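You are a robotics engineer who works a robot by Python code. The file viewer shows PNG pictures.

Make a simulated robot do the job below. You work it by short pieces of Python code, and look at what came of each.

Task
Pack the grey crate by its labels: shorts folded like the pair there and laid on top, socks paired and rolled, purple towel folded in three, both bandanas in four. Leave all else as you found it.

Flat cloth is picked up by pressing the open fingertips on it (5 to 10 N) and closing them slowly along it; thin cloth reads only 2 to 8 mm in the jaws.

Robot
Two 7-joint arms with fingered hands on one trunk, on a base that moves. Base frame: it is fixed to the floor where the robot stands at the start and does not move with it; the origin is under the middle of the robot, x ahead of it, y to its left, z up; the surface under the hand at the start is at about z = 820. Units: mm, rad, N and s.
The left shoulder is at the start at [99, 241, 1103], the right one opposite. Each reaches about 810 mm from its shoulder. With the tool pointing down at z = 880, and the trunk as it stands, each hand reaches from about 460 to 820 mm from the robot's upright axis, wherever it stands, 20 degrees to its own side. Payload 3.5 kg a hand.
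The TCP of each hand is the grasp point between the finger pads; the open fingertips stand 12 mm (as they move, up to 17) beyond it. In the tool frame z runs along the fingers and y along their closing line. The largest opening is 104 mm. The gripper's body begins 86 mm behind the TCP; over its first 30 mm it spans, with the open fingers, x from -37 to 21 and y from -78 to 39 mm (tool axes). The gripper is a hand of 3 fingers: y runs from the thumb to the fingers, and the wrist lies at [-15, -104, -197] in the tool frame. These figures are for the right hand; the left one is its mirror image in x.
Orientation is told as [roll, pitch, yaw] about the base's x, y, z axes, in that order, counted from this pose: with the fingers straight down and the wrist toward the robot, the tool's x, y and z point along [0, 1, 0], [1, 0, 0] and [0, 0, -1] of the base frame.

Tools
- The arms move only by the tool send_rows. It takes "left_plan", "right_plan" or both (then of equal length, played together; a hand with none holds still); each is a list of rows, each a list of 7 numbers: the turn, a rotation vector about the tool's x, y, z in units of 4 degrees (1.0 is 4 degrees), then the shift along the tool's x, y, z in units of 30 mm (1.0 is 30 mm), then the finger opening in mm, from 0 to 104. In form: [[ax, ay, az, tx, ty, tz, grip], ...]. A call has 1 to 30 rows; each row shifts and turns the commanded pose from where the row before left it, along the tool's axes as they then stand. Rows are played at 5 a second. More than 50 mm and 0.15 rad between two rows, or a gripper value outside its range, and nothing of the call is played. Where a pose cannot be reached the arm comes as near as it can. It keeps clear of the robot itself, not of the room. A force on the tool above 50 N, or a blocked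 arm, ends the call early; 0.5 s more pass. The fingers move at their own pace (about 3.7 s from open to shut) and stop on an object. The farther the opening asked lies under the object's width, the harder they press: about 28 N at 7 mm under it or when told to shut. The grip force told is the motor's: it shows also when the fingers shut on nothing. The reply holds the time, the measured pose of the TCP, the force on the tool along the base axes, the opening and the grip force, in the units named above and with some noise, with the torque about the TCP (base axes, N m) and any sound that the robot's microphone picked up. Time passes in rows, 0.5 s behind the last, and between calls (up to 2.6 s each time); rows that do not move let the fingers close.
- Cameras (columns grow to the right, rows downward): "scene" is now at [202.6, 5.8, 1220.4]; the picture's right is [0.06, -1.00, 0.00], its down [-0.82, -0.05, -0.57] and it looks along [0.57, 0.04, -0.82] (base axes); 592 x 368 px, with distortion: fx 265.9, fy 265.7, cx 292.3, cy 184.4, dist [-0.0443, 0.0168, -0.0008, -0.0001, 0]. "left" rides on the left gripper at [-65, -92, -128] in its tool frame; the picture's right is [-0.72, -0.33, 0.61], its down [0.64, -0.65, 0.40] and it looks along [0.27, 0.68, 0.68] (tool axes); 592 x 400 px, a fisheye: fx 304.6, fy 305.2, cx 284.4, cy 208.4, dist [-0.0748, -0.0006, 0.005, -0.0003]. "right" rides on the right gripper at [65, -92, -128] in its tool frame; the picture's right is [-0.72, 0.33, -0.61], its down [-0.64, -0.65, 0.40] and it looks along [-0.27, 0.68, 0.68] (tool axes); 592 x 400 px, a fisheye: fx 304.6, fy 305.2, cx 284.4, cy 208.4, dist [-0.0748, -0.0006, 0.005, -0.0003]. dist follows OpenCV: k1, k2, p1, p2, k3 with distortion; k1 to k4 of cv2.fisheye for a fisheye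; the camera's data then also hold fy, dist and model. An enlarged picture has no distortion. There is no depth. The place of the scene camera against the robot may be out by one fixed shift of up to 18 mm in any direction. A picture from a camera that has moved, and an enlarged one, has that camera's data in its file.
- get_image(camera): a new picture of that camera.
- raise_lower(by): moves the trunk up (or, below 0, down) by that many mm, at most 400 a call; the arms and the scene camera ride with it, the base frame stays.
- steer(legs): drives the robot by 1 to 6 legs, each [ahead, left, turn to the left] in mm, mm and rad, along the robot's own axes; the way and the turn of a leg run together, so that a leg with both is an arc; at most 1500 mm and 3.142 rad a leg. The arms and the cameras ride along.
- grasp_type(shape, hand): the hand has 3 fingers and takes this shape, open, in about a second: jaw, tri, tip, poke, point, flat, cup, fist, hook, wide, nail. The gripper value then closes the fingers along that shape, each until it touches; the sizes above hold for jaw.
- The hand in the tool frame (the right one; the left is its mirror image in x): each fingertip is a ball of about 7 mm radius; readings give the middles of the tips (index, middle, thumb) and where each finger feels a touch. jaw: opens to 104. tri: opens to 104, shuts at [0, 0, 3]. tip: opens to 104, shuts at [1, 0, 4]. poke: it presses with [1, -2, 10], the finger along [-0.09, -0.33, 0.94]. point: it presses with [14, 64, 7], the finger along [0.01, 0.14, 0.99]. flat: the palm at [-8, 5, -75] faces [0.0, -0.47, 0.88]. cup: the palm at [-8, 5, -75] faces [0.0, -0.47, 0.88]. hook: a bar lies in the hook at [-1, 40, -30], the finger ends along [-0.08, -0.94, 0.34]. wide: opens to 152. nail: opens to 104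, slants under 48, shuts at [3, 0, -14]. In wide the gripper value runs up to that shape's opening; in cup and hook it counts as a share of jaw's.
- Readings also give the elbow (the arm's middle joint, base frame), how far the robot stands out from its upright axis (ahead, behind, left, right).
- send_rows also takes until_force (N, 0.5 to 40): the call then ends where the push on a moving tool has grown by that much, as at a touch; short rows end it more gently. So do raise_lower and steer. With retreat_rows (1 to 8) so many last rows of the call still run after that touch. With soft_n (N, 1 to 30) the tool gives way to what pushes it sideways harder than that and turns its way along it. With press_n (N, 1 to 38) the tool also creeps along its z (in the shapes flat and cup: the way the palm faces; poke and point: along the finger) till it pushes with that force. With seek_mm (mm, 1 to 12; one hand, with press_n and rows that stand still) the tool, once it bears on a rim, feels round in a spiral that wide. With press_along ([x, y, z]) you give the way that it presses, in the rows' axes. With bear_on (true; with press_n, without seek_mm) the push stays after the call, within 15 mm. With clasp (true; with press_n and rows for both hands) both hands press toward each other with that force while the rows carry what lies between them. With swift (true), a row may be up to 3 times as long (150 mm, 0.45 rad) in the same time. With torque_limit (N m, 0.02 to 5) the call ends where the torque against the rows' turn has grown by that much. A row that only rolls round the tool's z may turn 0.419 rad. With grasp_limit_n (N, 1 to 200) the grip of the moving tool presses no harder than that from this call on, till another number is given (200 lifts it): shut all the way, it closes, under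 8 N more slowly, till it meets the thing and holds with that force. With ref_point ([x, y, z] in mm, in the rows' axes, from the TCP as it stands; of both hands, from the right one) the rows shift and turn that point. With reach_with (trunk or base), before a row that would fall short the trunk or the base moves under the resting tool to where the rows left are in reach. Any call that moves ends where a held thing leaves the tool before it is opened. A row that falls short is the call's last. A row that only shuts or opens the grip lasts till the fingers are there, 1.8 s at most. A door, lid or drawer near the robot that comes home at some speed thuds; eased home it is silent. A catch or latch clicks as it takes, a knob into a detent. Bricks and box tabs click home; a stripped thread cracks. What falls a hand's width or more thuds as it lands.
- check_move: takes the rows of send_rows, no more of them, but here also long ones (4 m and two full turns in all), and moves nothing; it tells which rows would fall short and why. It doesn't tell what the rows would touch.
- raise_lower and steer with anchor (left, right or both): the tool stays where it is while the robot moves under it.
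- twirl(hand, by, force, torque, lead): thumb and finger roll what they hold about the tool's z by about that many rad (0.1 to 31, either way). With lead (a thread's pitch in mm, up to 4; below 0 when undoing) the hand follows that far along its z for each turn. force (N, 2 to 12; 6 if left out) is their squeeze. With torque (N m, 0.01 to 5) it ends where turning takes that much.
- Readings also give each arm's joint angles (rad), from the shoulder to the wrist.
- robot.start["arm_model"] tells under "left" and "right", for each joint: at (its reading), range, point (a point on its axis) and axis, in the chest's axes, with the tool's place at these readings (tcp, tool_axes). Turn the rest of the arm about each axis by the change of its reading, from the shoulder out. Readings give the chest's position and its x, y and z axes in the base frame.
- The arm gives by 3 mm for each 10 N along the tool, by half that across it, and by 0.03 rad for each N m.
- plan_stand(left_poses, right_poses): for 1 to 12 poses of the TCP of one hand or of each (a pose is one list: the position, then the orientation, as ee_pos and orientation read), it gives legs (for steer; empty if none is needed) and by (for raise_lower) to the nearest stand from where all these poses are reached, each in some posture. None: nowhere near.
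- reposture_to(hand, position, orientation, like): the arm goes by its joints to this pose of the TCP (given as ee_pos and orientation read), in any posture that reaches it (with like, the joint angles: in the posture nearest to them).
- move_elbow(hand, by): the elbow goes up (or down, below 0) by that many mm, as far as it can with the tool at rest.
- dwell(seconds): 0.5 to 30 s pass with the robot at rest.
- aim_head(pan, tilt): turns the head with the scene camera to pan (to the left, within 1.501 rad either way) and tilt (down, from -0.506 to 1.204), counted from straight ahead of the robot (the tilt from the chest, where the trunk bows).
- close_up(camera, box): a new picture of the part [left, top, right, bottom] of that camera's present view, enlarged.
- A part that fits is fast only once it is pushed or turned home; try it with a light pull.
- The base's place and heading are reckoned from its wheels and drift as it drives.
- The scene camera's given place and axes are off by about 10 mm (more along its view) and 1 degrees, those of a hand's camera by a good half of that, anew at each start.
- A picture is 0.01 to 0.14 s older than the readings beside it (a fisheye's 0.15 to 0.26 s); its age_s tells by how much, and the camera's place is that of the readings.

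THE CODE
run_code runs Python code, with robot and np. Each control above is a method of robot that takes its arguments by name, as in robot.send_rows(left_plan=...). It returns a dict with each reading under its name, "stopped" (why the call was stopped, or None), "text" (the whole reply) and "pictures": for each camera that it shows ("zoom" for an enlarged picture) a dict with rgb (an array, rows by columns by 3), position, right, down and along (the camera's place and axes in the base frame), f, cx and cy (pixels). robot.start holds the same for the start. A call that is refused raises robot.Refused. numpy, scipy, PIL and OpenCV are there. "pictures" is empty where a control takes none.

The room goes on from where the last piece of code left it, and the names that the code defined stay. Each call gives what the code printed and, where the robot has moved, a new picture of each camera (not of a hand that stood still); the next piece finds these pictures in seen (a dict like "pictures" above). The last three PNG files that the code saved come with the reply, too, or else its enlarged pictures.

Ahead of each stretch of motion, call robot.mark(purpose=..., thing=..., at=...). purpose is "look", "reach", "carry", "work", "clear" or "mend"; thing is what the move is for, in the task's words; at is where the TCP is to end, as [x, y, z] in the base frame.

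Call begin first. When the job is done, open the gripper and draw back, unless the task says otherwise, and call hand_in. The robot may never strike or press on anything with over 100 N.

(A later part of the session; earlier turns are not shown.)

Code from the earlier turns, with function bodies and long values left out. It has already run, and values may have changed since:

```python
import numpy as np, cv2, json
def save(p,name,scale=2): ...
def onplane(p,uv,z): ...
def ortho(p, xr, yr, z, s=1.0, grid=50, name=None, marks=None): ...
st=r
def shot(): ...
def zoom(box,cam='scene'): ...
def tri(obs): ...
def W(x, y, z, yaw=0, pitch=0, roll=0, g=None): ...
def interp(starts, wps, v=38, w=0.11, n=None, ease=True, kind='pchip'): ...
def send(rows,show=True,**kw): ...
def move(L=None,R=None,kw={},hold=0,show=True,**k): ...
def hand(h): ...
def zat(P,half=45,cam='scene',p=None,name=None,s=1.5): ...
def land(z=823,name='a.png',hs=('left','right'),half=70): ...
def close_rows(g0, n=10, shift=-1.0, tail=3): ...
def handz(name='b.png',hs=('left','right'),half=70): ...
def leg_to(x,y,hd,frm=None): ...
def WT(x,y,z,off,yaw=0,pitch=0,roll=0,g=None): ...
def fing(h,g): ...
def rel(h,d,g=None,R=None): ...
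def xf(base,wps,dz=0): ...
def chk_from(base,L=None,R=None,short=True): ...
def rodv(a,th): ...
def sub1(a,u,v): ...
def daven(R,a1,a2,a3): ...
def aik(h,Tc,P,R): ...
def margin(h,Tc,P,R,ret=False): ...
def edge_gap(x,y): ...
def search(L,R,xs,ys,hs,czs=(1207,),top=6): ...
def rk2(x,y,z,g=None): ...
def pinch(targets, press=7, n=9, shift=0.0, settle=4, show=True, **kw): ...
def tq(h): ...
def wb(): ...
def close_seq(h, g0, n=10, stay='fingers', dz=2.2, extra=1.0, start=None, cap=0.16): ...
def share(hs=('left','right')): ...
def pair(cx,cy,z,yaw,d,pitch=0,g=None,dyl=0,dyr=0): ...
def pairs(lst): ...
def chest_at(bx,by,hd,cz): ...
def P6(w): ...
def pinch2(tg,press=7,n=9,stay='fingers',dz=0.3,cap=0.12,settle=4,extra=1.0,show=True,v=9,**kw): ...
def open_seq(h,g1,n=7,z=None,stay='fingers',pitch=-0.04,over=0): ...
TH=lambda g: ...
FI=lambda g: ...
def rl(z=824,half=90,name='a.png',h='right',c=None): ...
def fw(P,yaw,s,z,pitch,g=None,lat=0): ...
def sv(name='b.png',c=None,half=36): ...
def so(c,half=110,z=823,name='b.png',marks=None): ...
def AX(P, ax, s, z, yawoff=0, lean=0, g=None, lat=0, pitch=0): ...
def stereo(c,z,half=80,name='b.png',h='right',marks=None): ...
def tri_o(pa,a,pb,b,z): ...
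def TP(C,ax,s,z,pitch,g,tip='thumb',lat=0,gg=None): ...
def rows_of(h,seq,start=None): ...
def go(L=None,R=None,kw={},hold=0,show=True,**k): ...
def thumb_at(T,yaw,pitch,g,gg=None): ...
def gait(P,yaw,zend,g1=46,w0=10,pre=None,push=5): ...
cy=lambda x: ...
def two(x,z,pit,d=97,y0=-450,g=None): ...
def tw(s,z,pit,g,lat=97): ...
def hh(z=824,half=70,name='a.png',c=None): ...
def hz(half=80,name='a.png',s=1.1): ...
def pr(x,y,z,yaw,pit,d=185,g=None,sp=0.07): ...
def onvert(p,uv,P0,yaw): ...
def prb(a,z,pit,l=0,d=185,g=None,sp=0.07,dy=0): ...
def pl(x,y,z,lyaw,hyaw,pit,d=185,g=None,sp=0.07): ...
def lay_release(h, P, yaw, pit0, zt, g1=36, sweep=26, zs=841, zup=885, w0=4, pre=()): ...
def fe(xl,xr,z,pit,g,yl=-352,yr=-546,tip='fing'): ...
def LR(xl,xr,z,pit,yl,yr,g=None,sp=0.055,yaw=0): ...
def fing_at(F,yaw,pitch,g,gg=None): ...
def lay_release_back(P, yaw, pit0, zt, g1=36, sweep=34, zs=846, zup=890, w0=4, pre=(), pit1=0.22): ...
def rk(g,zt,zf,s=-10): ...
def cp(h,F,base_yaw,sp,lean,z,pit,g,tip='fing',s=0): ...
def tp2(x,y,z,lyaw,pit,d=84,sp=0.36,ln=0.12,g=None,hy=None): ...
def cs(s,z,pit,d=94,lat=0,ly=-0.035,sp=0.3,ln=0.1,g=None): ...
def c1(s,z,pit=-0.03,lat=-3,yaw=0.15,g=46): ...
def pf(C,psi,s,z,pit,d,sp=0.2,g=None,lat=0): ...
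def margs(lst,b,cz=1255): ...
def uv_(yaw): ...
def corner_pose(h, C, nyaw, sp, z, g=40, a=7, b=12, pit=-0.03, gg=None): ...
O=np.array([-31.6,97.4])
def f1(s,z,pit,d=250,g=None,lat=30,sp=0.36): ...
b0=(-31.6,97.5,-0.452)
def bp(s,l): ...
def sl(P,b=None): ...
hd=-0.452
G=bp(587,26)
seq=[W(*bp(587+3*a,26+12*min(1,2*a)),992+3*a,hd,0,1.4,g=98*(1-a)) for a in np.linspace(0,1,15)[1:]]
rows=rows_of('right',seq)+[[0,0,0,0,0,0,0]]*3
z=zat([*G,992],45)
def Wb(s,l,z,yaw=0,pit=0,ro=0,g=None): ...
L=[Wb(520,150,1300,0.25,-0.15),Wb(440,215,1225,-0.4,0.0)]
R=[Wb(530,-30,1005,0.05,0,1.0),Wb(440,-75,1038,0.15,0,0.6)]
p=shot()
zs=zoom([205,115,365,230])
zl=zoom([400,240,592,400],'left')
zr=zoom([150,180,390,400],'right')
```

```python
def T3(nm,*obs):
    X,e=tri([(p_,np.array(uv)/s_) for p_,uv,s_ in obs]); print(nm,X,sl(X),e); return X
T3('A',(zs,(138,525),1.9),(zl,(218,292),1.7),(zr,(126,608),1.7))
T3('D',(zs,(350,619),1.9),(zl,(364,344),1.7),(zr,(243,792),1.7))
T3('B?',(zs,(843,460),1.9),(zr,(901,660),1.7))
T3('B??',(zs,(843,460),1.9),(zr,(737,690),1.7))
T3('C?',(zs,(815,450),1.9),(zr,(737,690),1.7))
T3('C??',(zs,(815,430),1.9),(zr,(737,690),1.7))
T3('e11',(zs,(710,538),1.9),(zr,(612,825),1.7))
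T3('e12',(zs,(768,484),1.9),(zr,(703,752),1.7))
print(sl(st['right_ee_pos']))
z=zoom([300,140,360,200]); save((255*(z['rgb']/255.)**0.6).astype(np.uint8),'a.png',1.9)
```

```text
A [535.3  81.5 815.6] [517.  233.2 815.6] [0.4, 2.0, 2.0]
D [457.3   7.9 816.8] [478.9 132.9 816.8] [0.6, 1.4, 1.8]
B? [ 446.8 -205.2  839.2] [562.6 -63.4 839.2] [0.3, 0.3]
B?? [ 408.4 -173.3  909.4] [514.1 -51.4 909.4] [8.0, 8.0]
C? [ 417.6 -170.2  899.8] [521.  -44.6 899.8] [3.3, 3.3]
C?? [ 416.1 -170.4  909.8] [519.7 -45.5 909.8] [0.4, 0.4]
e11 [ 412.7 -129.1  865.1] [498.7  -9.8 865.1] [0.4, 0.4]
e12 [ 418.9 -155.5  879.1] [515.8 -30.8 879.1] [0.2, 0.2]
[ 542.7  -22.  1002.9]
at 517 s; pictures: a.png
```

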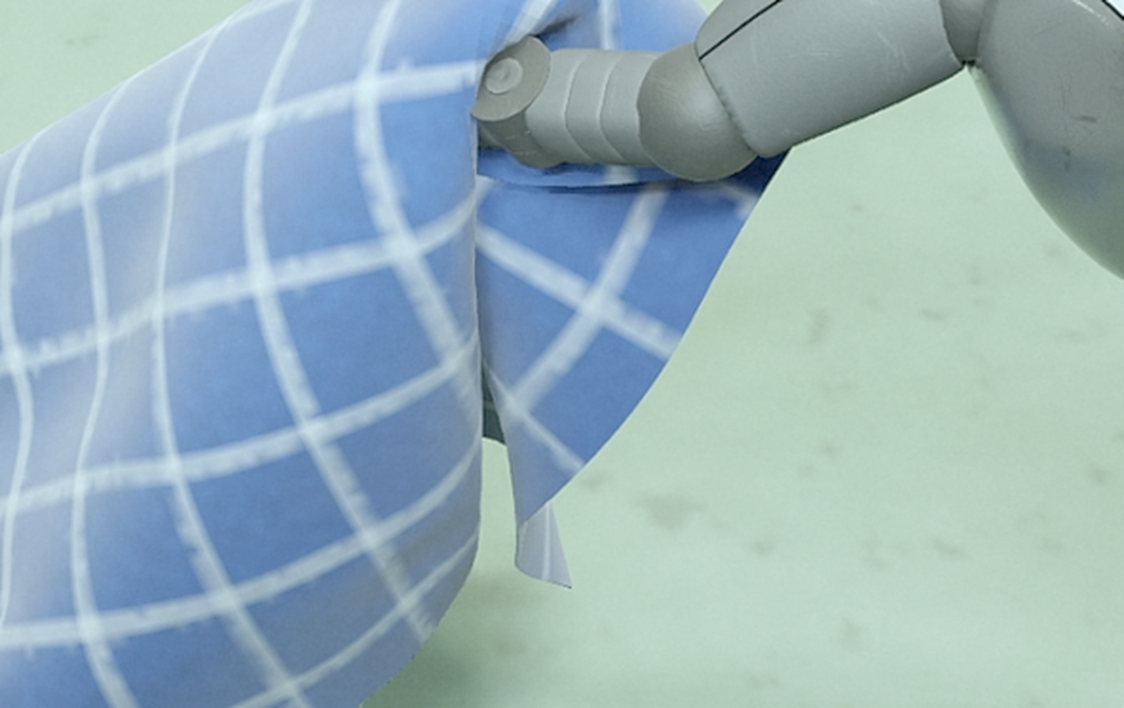

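```python
z=zat([520,30,822],34); ortho(z,(420,680),(-120,140),821,3.6,grid=20,name='a.png')
save((255*(z['rgb']/255.)**0.7).astype(np.uint8),'b.png',1.6)
```

```text
at 517 s; pictures: a.png, b.png
```

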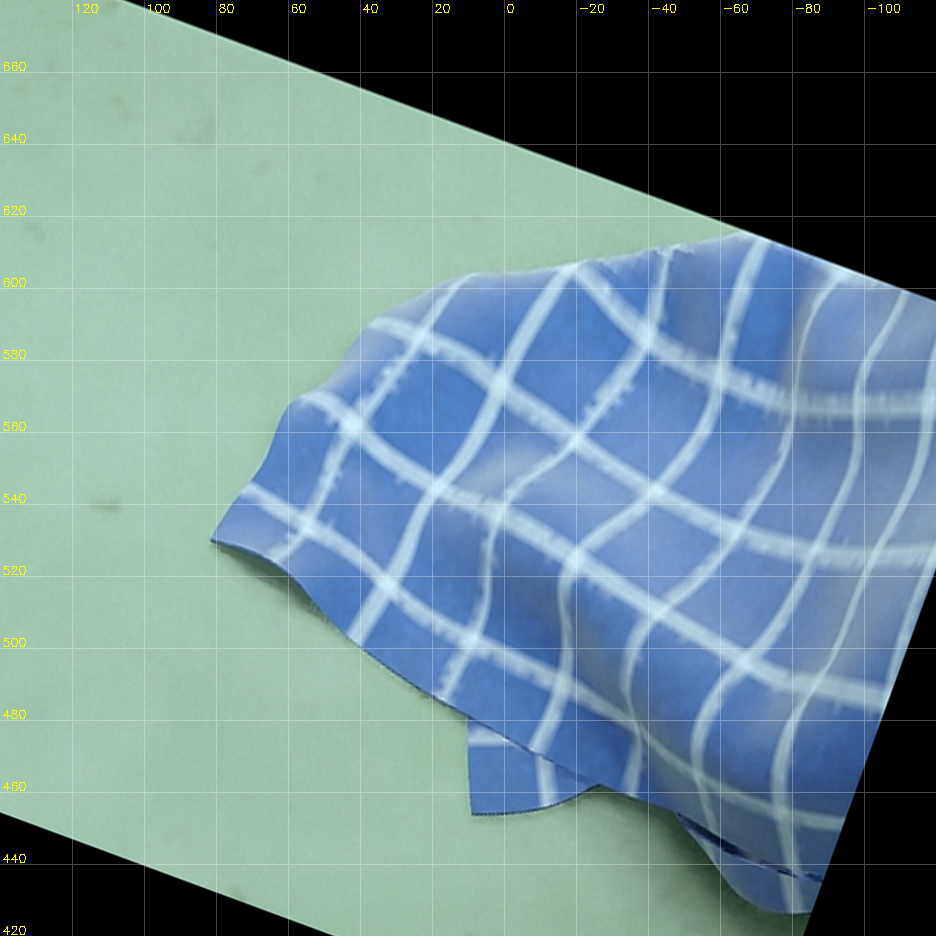

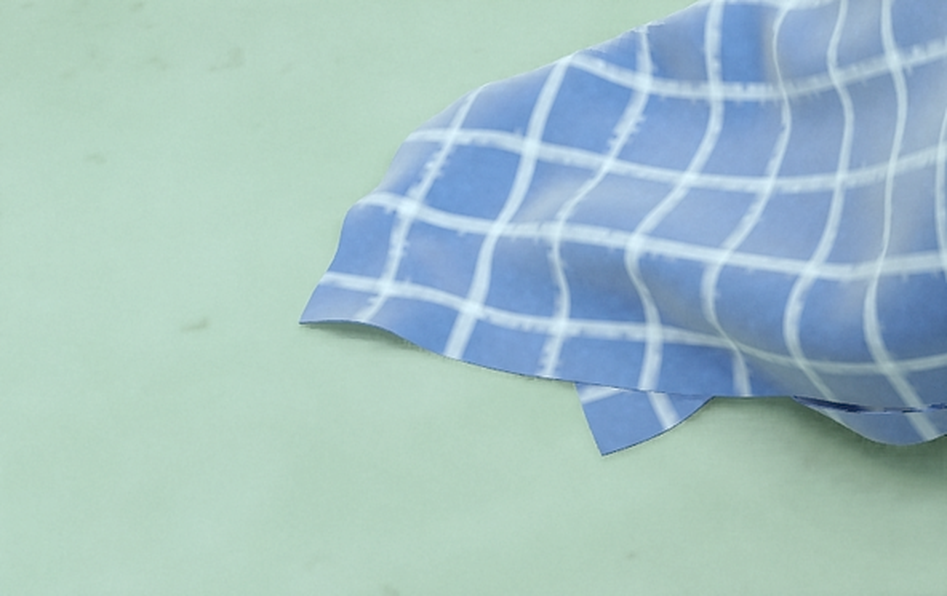

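```python
ya=-1.3; T=[531,67]
tl=thumb_at([*T,829],ya,-0.03,40)
robot.mark(purpose='reach',thing='blue bandana (corner)',at=[float(v) for v in tl[0]])
go(L=[W(520,30,1100,-0.8,-0.1,g=30),thumb_at([*T,900],ya,-0.03,40),thumb_at([*T,842],ya,-0.03,40)],v=40,w=0.13,show=False)
z=zat([535,45,825],80,cam='left'); save((255*(z['rgb']/255.)**0.7).astype(np.uint8),'b.png',1.2)
pinch2({'left':tl},press=6.5,n=10,stay='fingers',dz=0.0,cap=0.12,settle=3)
print(st['left_fingertips'])
z=zat([535,35,825],80,cam='left'); save((255*(z['rgb']/255.)**0.7).astype(np.uint8),'a.png',1.2)
```

```text
13 rows: every row is in reach
t 524.3 stopped: None base [-31.6, 97.4, -0.452] chest z 1256.6
  left [543.5, 21.8, 829.8] [-0.002, -0.075, -1.3] F [-1.0, -0.1, 6.3] w 4.5 gf 28.0
  right [446.5, -159.9, 1003.1] [1.072, -0.005, -0.41] F [-0.8, 0.2, -2.0] w 3.5 gf 27.5
   > left joints allow a turn about the tool's z of: [0.0, 0.0]
[[-5.0, 6.7, 2.9], [10.0, 6.8, 2.9], [0.6, -4.4, 0.9]]
at 524 s; pictures: scene, left, b.png, a.png
```

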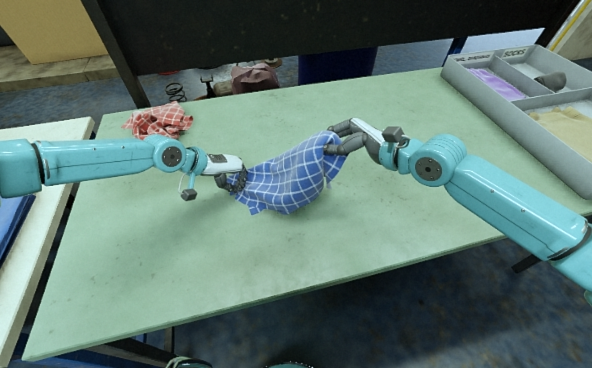

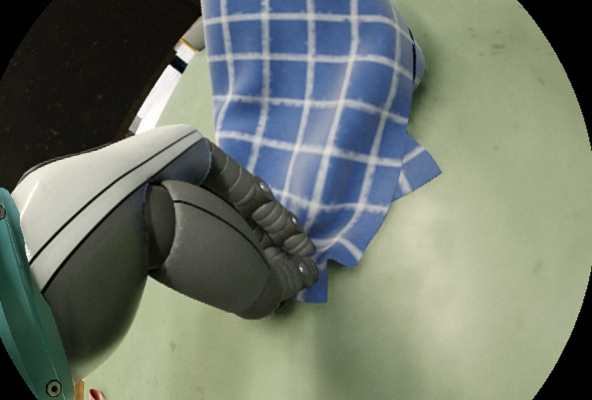

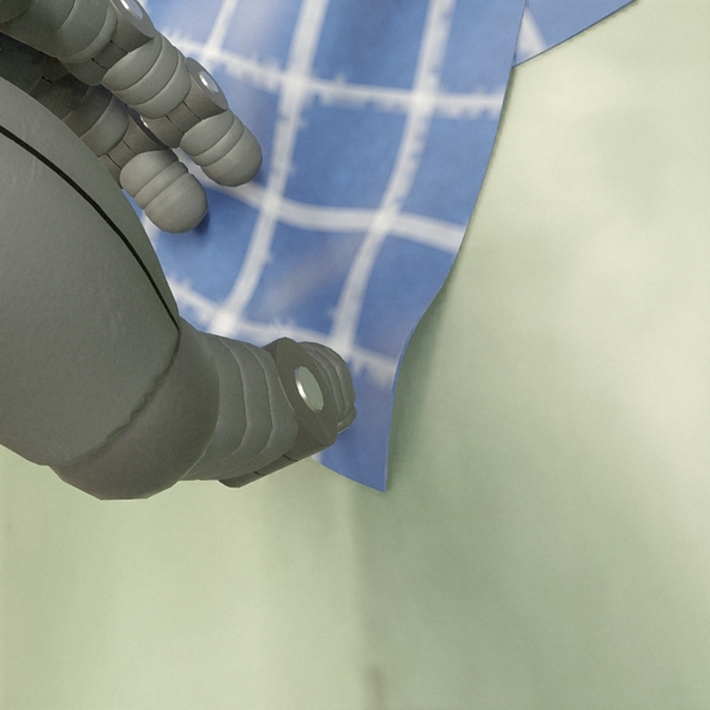

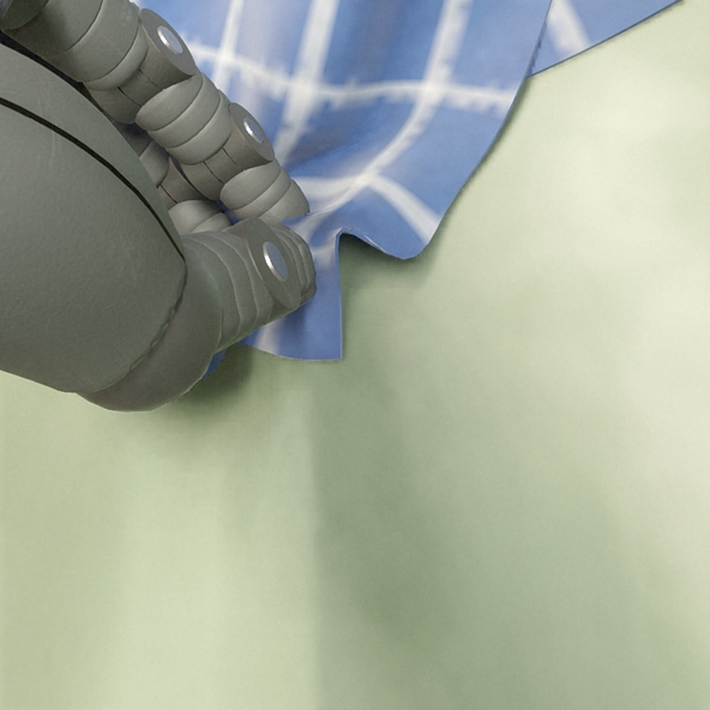

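```python
L=[Wb(548,183,870,-0.85,-0.07),Wb(510,200,1030,-0.7,-0.03),Wb(440,205,1225,-0.55,0.05)]
R=[Wb(540,-23,1005,0.04,0,1.05),Wb(505,-35,1025,0.08,0,0.85),Wb(440,-52,1050,0.15,0,0.6)]
print(margs(list(zip(L,R)),b0))
robot.mark(purpose='mend',thing='blue bandana (spread)',at=[float(v) for v in L[-1][0]])
go(L,R,v=26,hold=3)
print(st['left_fingertips'])
p=shot(); save(p,'a.png',2); hz(70,'b.png')
```

```text
[(1.05, 0.79), (0.61, 0.58), (0.5, 0.29)]
17 rows: every row is in reach
t 528.5 stopped: None base [-31.6, 97.5, -0.452] chest z 1255.6
  left [453.3, 88.8, 1221.8] [0.005, 0.056, -1.0] F [0.2, -0.6, -0.6] w 1.8 gf 27.8
  right [342.2, -141.6, 1049.5] [0.595, -0.002, -0.304] F [0.9, 0.1, -1.2] w 3.5 gf 28.3
   > left joints allow a turn about the tool's z of: [2.269, -2.967]
   > right joints allow a turn about the tool's z of: [1.92, -0.698]
[[-4.2, 6.9, 3.6], [11.1, 5.2, 2.0], [-0.5, -5.4, 1.5]]
at 530 s; pictures: scene, right, left, a.png, b.png
```

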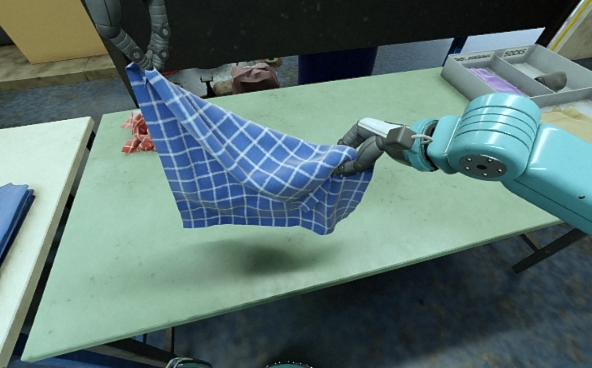

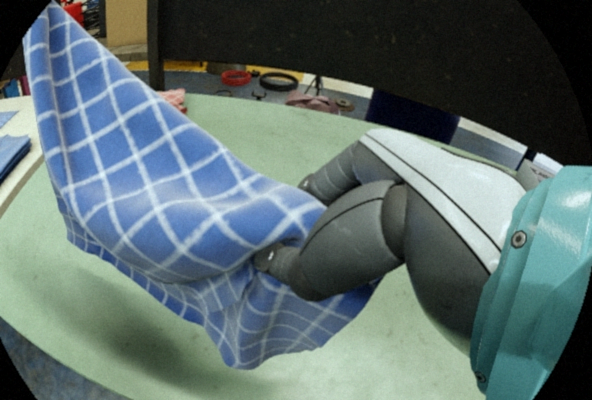

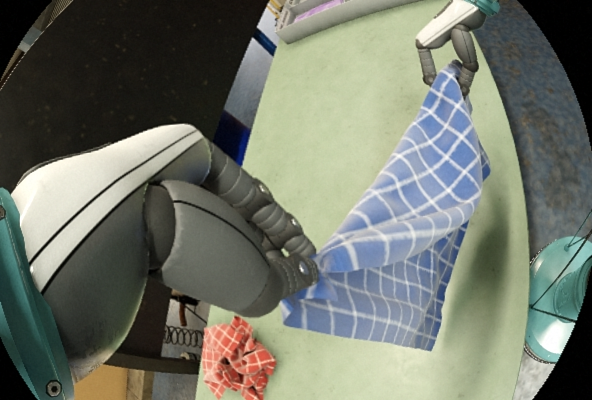

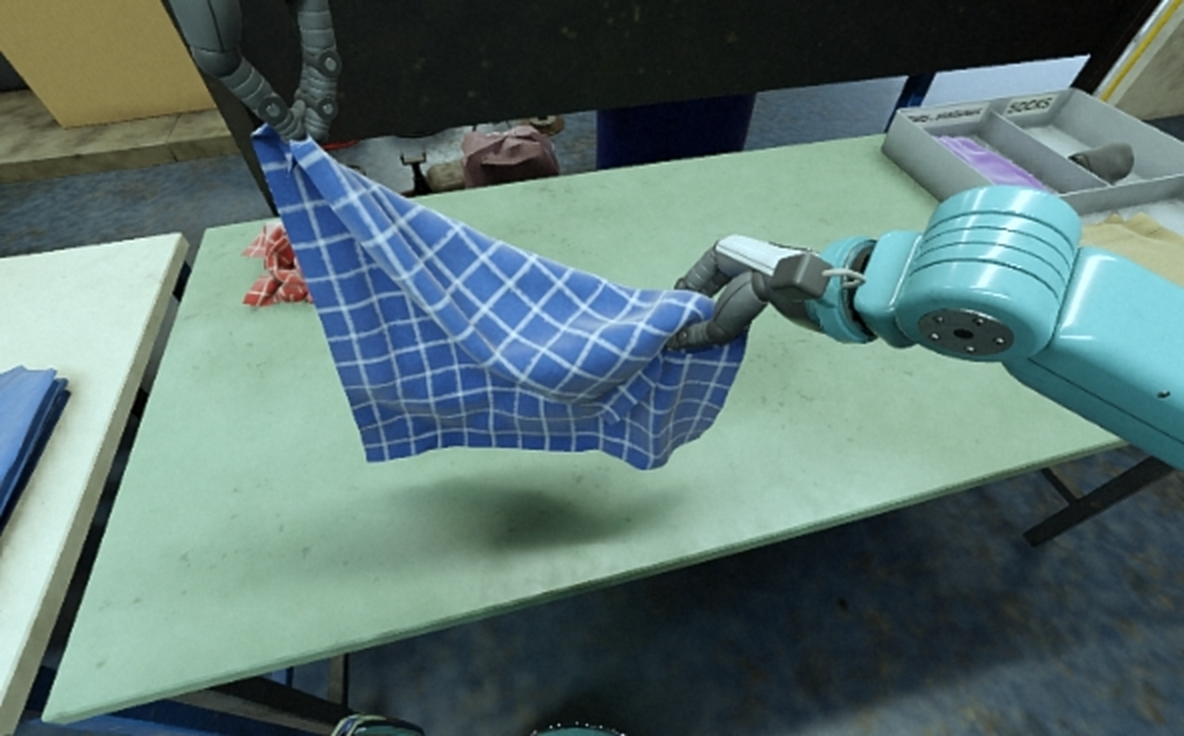

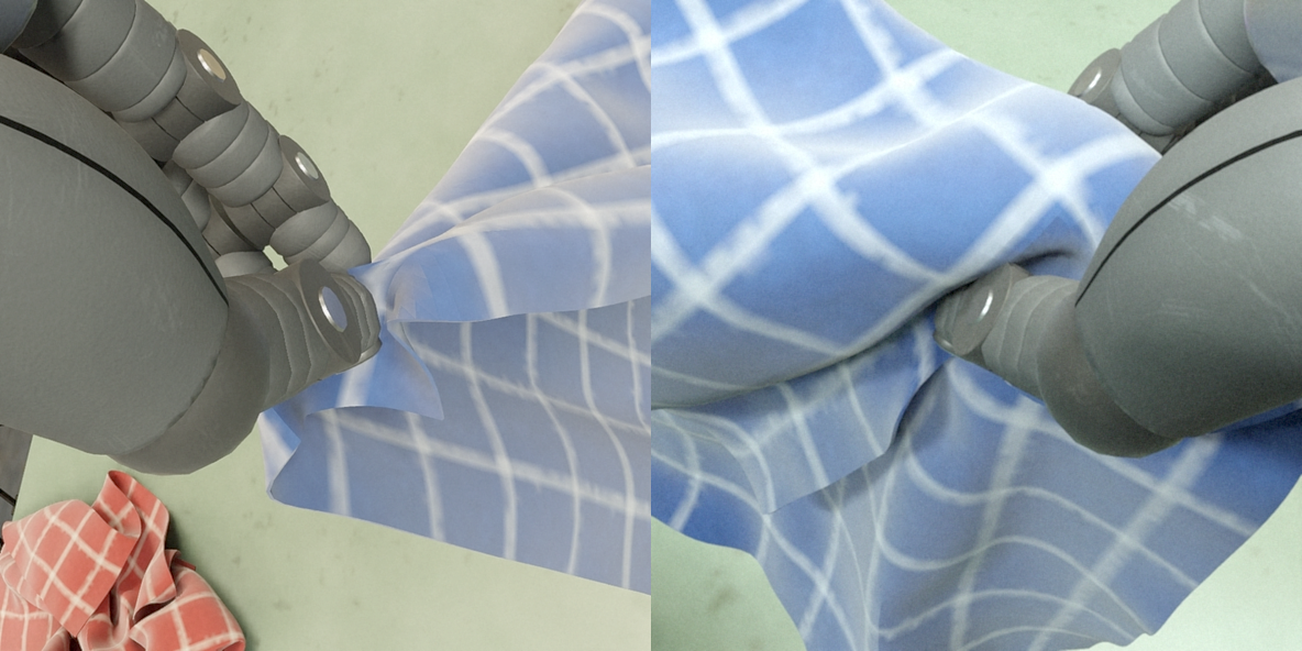

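```python
zs=zoom([170,150,390,260]); save((255*(zs['rgb']/255.)**0.7).astype(np.uint8),'a.png',1.9)
zr=zoom([180,230,400,400],'right'); save((255*(zr['rgb']/255.)**0.7).astype(np.uint8),'b.png',1.7)
ql=hand('left'); qr=hand('right')
T3('D',(p,(367,462),2),(ql,(432,350),1))
```

```text
D [435.  156.4 868.4] [394.  256.8 868.4] [2.0, 2.0]
at 530 s; pictures: a.png, b.png
```

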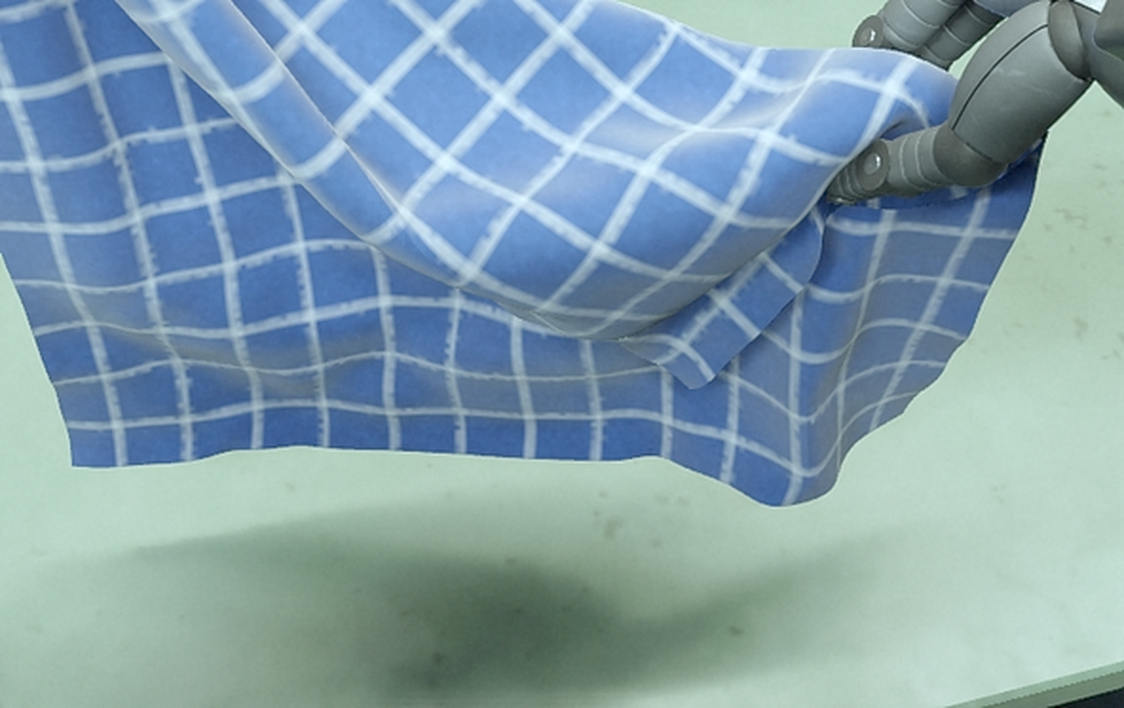

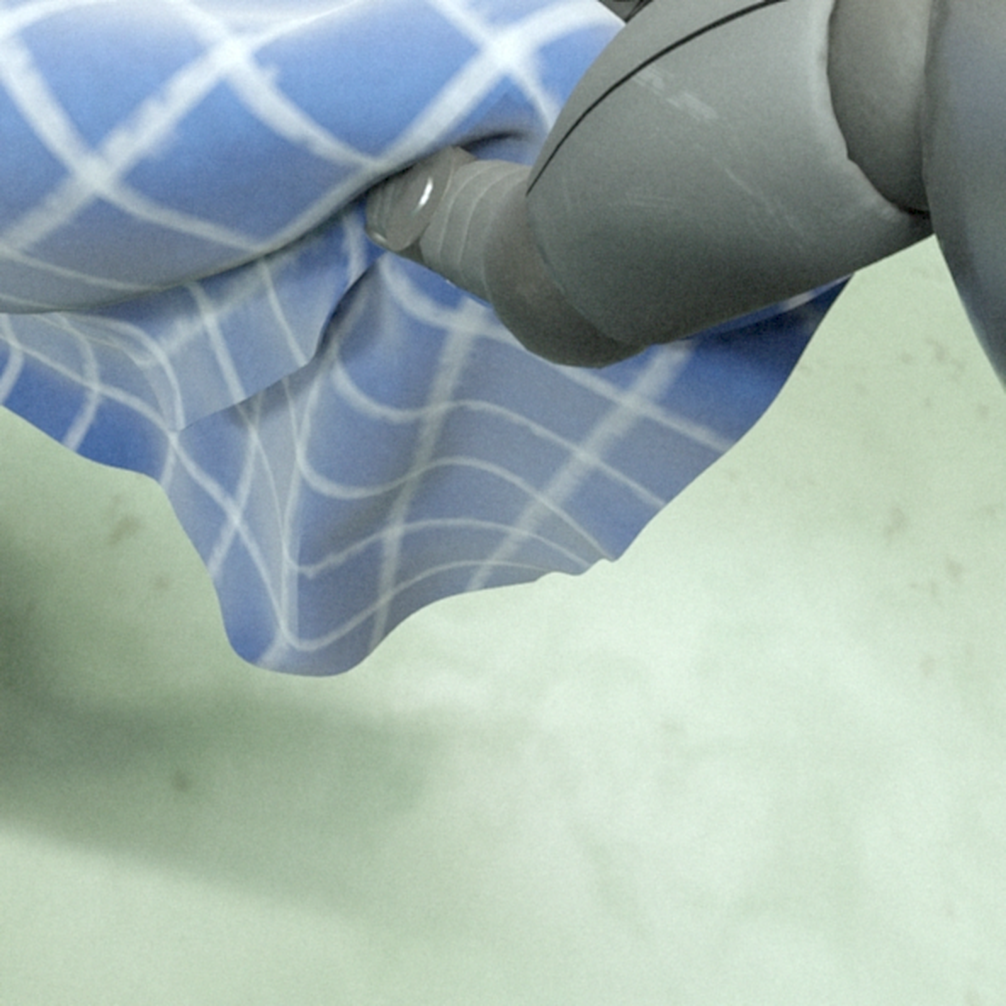

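```python
L=[Wb(480,210,1186,-0.55,0.0),Wb(580,222,1100,-0.55,-0.15),Wb(670,228,1010,-0.5,-0.3),Wb(730,225,900,-0.45,-0.35)]
R=[Wb(480,-48,1016,0.15,0,0.55),Wb(580,-38,935,0.15,-0.05,0.45),Wb(655,-32,882,0.15,-0.1,0.35),Wb(680,-32,868,0.15,-0.12,0.3)]
print(margs(list(zip(L,R)),b0))
robot.mark(purpose='mend',thing='blue bandana (spread)',at=[float(v) for v in L[-1][0]])
go(L,R,v=28)
p=shot(); save(p,'a.png',2)
```

```text
[(0.55, 0.48), (0.81, 0.93), (0.85, 0.4), (0.08, 0.15)]
17 rows: every row is in reach
t 533.8 stopped: None base [-31.6, 97.4, -0.452] chest z 1255.5
  left [722.6, -19.6, 899.8] [-0.004, -0.351, -0.904] F [0.8, -0.7, -0.1] w 0.7 gf 28.1
  right [565.9, -227.0, 868.1] [0.304, -0.119, -0.3] F [-0.7, 0.0, -0.7] w 0.0 gf 27.7
   > left joints allow a turn about the tool's z of: [0.0, 0.0]
   > right joints allow a turn about the tool's z of: [0.698, 0.0]
at 534 s; pictures: scene, right, left, a.png
```

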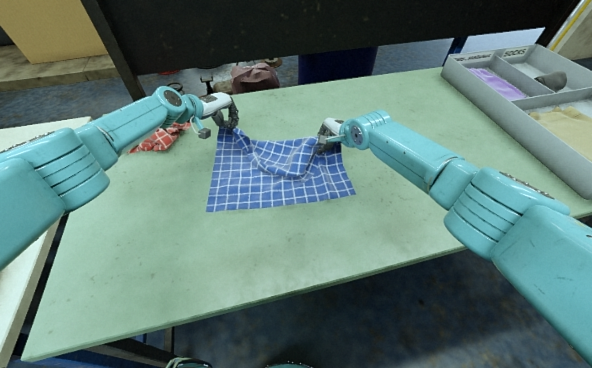

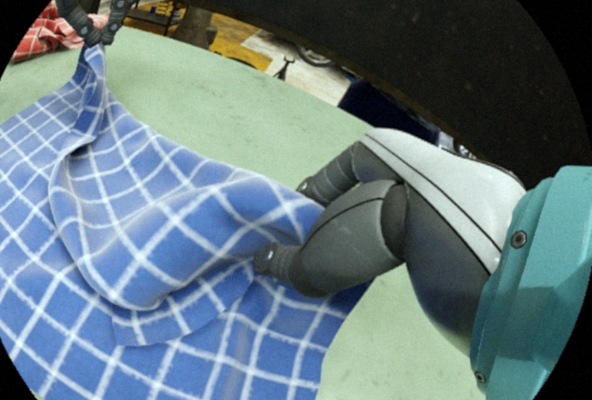

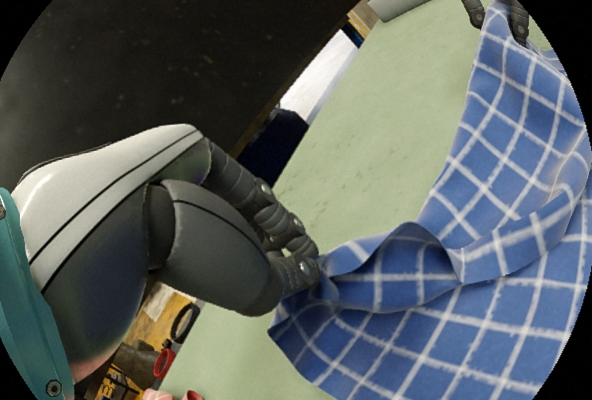

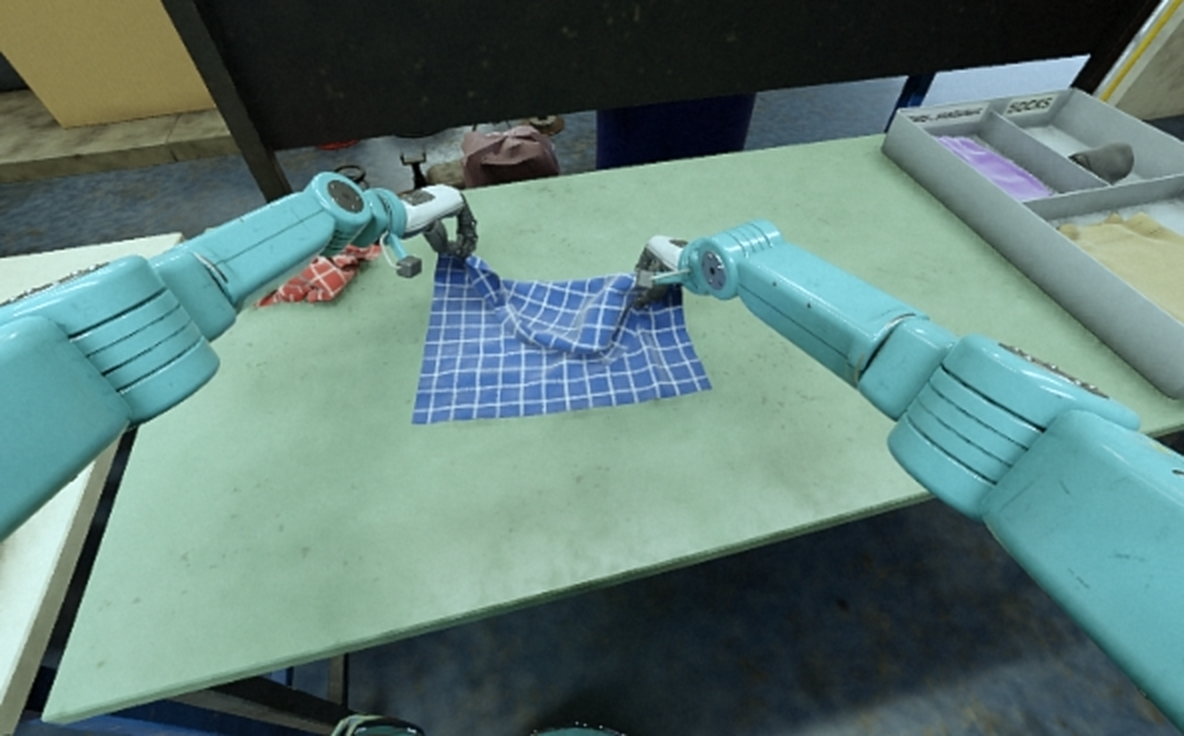

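```python
z=zat([520,-100,822],62); ortho(z,(340,720),(-330,170),821,2.1,grid=20,name='a.png')
for uv in ((412,424),(711,389)): X=onplane(p,np.array(uv)/2,821)[0]; print(X.round(1),sl(X))
```

```text
[502.5 110.6 821. ] [474.7 245.1 821. ]
[ 421.2 -267.5  821. ] [ 566.7 -130.5  821. ]
at 534 s; pictures: a.png
```

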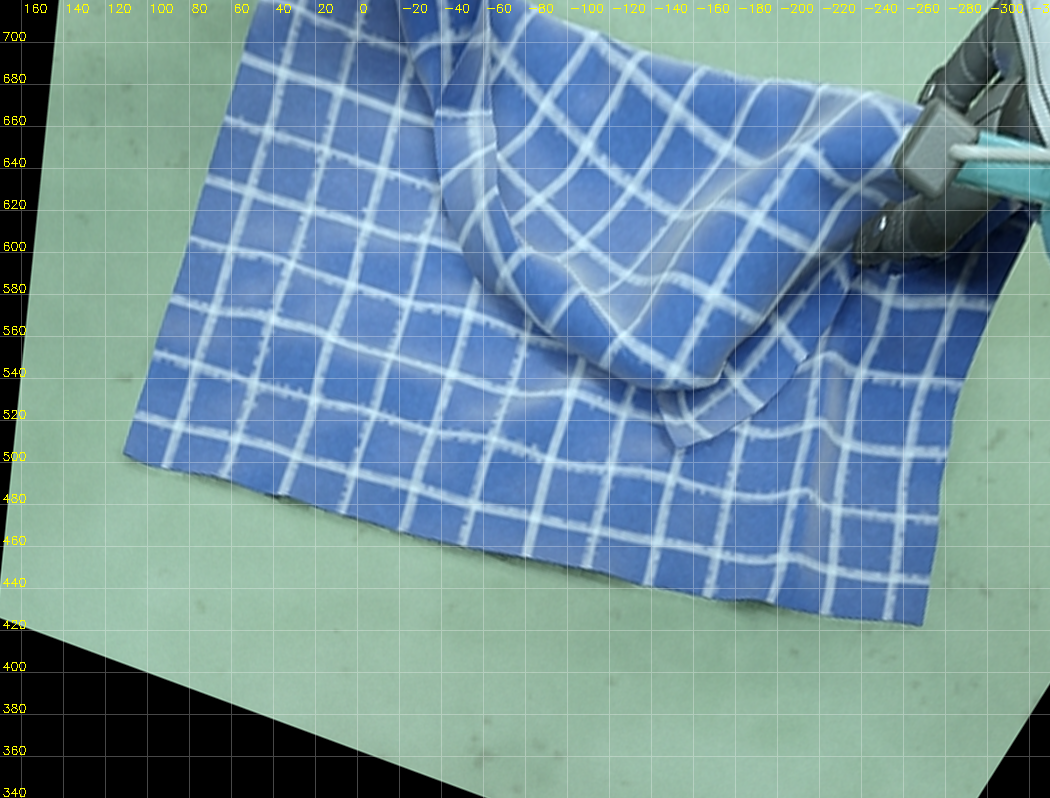

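```python
Dc=[503,111]; Cc=[421,-269]; g0=50
def cD(z): return corner_pose('left',Dc,-0.27,0.17,z,g=g0,a=6,b=16)
def cC(z): return corner_pose('right',Cc,-0.12,0.17,z,g=g0,a=6,b=16)
robot.mark(purpose='clear',thing='blue bandana',at=[float(v) for v in Wb(690,225,935)[0]])
L=[Wb(730,225,898,-0.45,-0.35,g=10),Wb(730,225,898,-0.45,-0.35,g=20),Wb(729,225,900,-0.45,-0.35,g=28),Wb(726,225,906,-0.45,-0.34,g=34),Wb(718,226,918,-0.43,-0.32,g=40),Wb(700,227,932,-0.4,-0.29,g=46)]
R=[Wb(680,-32,868,0.15,-0.12,0.3,g=10),Wb(680,-32,868,0.15,-0.12,0.3,g=20),Wb(680,-33,870,0.15,-0.12,0.3,g=28),Wb(680,-36,880,0.15,-0.12,0.3,g=34),Wb(680,-42,900,0.16,-0.12,0.28,g=40),Wb(676,-50,922,0.18,-0.11,0.25,g=46)]
s1={'left':L,'right':R}
s2=interp({h:s1[h][-1] for h in s1},{'left':[Wb(610,228,935,-0.2,-0.15,g=g0),cD(868)],'right':[Wb(640,-80,930,0.33,-0.07,0.12,g=g0),cC(868)]},v=34)
send({h+'_plan':rows_of(h,s1[h]+s2[h]) for h in s1})
robot.mark(purpose='reach',thing='blue bandana (near corners)',at=[float(v) for v in cD(829)[0]])
hh(821,70)
```

```text
t 537.3 stopped: None base [-31.6, 97.5, -0.452] chest z 1255.1
  left [534.0, 79.3, 871.5] [-0.002, -0.033, -0.435] F [0.0, -1.2, 0.0] w 48.6 gf 0.0
  right [461.3, -252.2, 870.6] [0.002, -0.026, 0.047] F [0.1, -0.6, 0.7] w 48.6 gf 0.1
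   > left joints allow a turn about the tool's z of: [0.698, -2.618]
   > right joints allow a turn about the tool's z of: [1.745, -0.873]
at 537 s; pictures: scene, right, left, a.png
```

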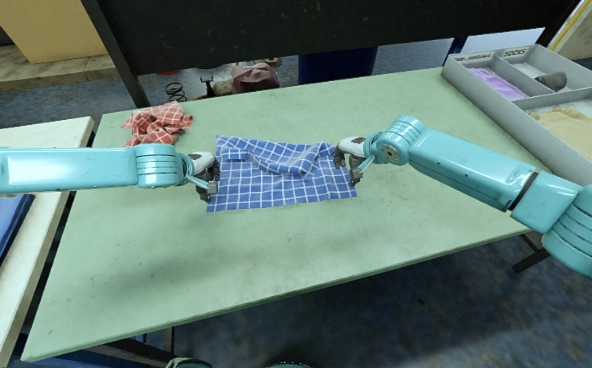

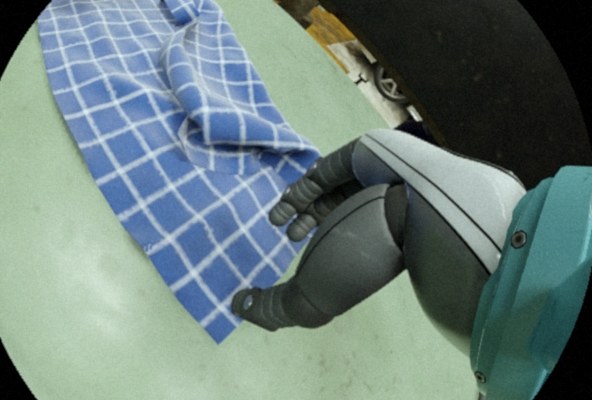

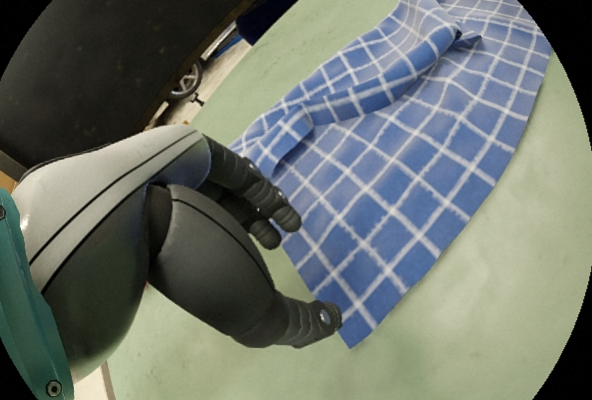

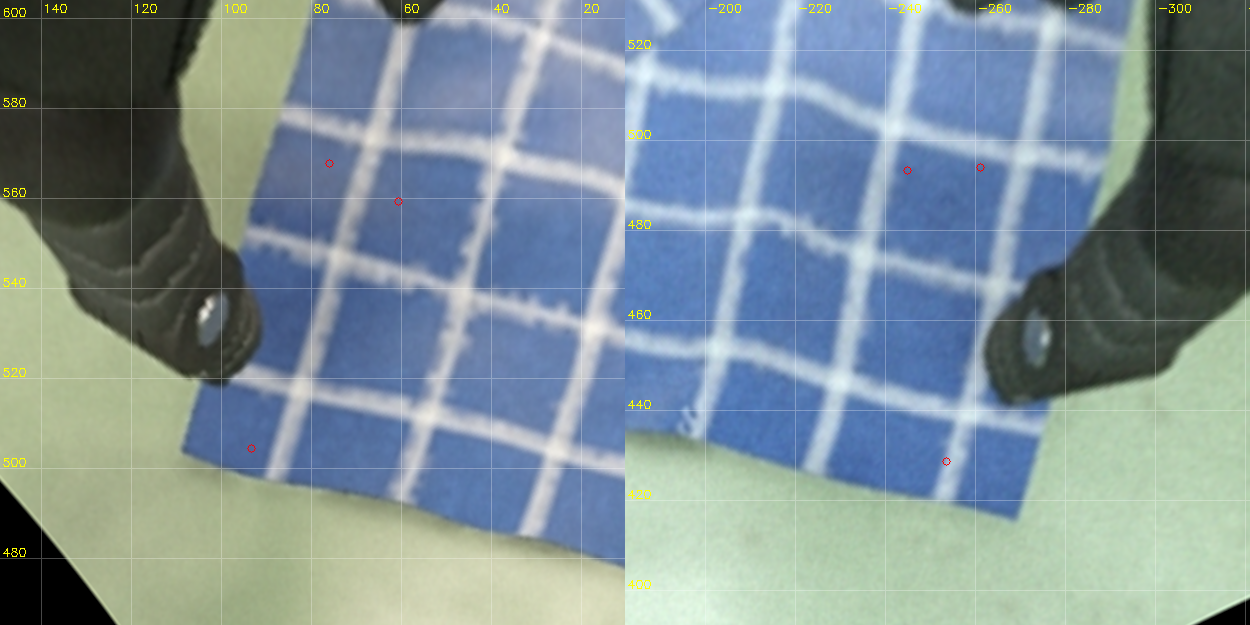

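```python
Dc=[503.5,109]; Cc=[416,-269]
def cD(z): return corner_pose('left',Dc,-0.29,0.15,z,g=g0,a=6,b=17)
def cC(z): return corner_pose('right',Cc,-0.21,0.15,z,g=g0,a=6,b=17)
move(L=[cD(838)],R=[cC(838)],v=20,w=0.08,show=False)
pinch2({'left':cD(829),'right':cC(829)},press=6.5,n=11,stay='fingers',dz=0.0,cap=0.12,settle=3)
print(st['left_fingertips'],st['right_fingertips'])
hz(70)
b1=(-31.6,97.5,-0.452)
for ps in(-0.45,-0.6,-0.75):
  for s0,lat in((440,0),(440,60),(440,120),(400,60)):
    def f2(s,z,pit): return pf(O,ps,s,z,pit,330,0.15,None,lat)
    print(ps,s0,lat,margs([f2(s0-40,1215,0.1),f2(s0+265,950,-0.3),f2(s0+60,880,0),f2(s0+60,836,-0.05)],b1))
```

```text
t 542.6 stopped: None base [-31.6, 97.5, -0.452] chest z 1256.3
  left [555.1, 66.6, 830.0] [0.003, -0.077, -0.443] F [0.3, -0.4, 8.2] w 3.1 gf 28.0
  right [481.4, -257.2, 829.9] [-0.003, -0.08, -0.054] F [-0.3, -1.0, 5.7] w 5.9 gf 27.6
   > left joints allow a turn about the tool's z of: [0.873, -2.094]
   > right joints allow a turn about the tool's z of: [1.396, -0.175]
[[-9.5, 4.9, 3.2], [11.6, 7.5, 3.4], [1.9, 2.7, -1.2]] [[8.9, 6.8, 2.0], [-11.4, 9.0, 2.0], [-1.2, 0.0, -1.8]]
-0.45 440 0 [(0.32, 0.32), (0.65, 0.64), (0.63, 0.64), (0.71, 0.72)]
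-0.45 440 60 [(0.31, 0.38), (0.65, 0.56), (0.62, 0.69), (0.7, 0.77)]
-0.45 440 120 [(0.34, 0.49), (0.59, 0.42), (0.65, 0.79), (0.73, 0.8)]
-0.45 400 60 [(0.18, 0.26), (1.04, 0.84), (0.47, 0.54), (0.55, 0.62)]
-0.6 440 0 [(0.45, 0.2), (0.29, 0.98), (0.79, 0.49), (0.87, 0.58)]
-0.6 440 60 [(0.44, 0.26), (0.31, 0.91), (0.78, 0.54), (0.85, 0.62)]
-0.6 440 120 [(0.46, 0.36), (0.25, 0.77), (0.81, 0.63), (0.88, 0.71)]
-0.6 400 60 [(0.29, 0.14), (0.69, 0.96), (0.61, 0.4), (0.69, 0.49)]
-0.75 440 0 [(0.6, 0.09), (-0.07, 0.95), (0.75, 0.37), (0.74, 0.46)]
-0.75 440 60 [(0.58, 0.14), (-0.06, 0.98), (0.89, 0.4), (0.87, 0.49)]
-0.75 440 120 [(0.61, 0.23), (-0.11, 1.05), (0.98, 0.48), (0.99, 0.57)]
-0.75 400 60 [(0.43, 0.03), (0.33, 0.78), (0.76, 0.27), (0.84, 0.37)]
at 543 s; pictures: scene, right, left, a.png
```

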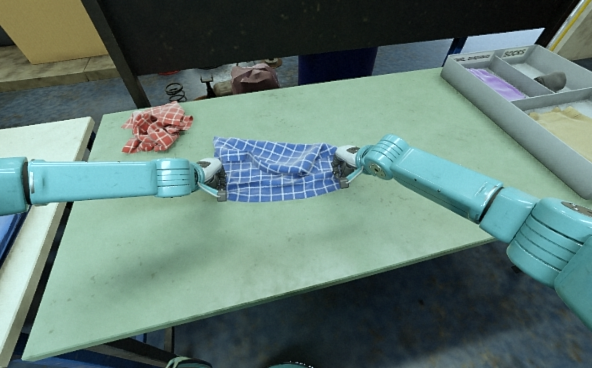

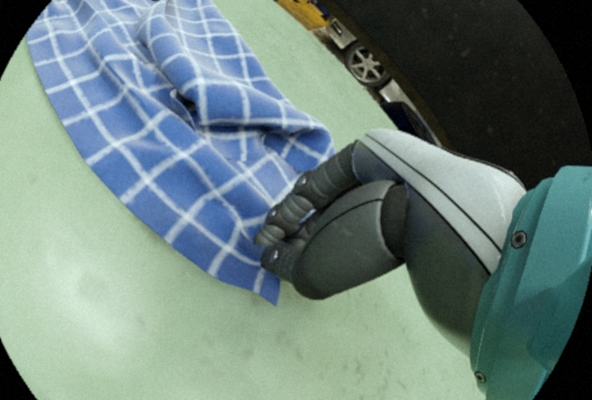

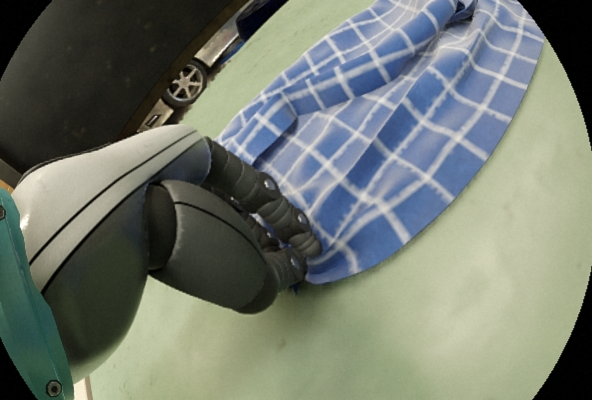

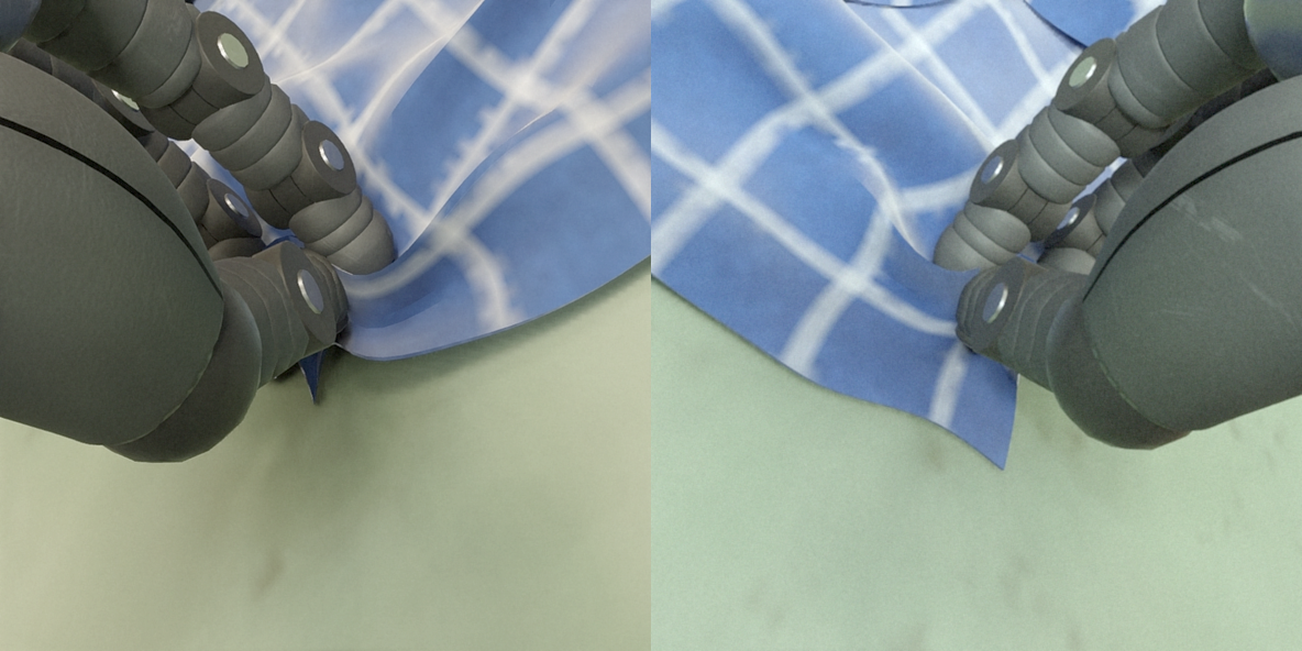

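```python
psi=-0.6
def f2(s,z,pit,d=328,lat=60,sp=0.15,g=None,ps=None): return pf(O,psi if ps is None else ps,s,z,pit,d,sp,g,lat)
robot.mark(purpose='work',thing='blue bandana (lift by two corners)',at=[float(v) for v in f2(400,1215,0.1)[0][0]])
L,R=pairs([(W(555,65,860,-0.44,-0.07),W(481,-255,860,-0.055,-0.07)),(W(556,63,930,-0.45,-0.05),W(478,-254,930,-0.07,-0.05))])
go(L,R,v=22)
print(st['left_fingertips'],st['right_fingertips'])
hz(70)
```

```text
6 rows: every row is in reach
t 544.3 stopped: None base [-31.6, 97.5, -0.452] chest z 1255.0
  left [555.9, 63.8, 925.3] [-0.002, -0.044, -0.447] F [0.3, -0.4, -0.7] w 1.4 gf 27.9
  right [477.2, -254.9, 925.7] [0.002, -0.04, -0.072] F [-0.3, 0.3, -0.7] w 4.2 gf 28.2
   > left joints allow a turn about the tool's z of: [0.524, -2.443]
   > right joints allow a turn about the tool's z of: [1.571, -1.047]
[[-8.3, 5.8, 3.3], [11.6, 9.9, 4.6], [3.2, 1.5, -1.3]] [[11.2, 6.2, 2.1], [-10.8, 9.0, 2.9], [0.5, 1.1, -1.7]]
at 545 s; pictures: scene, right, left, a.png
```

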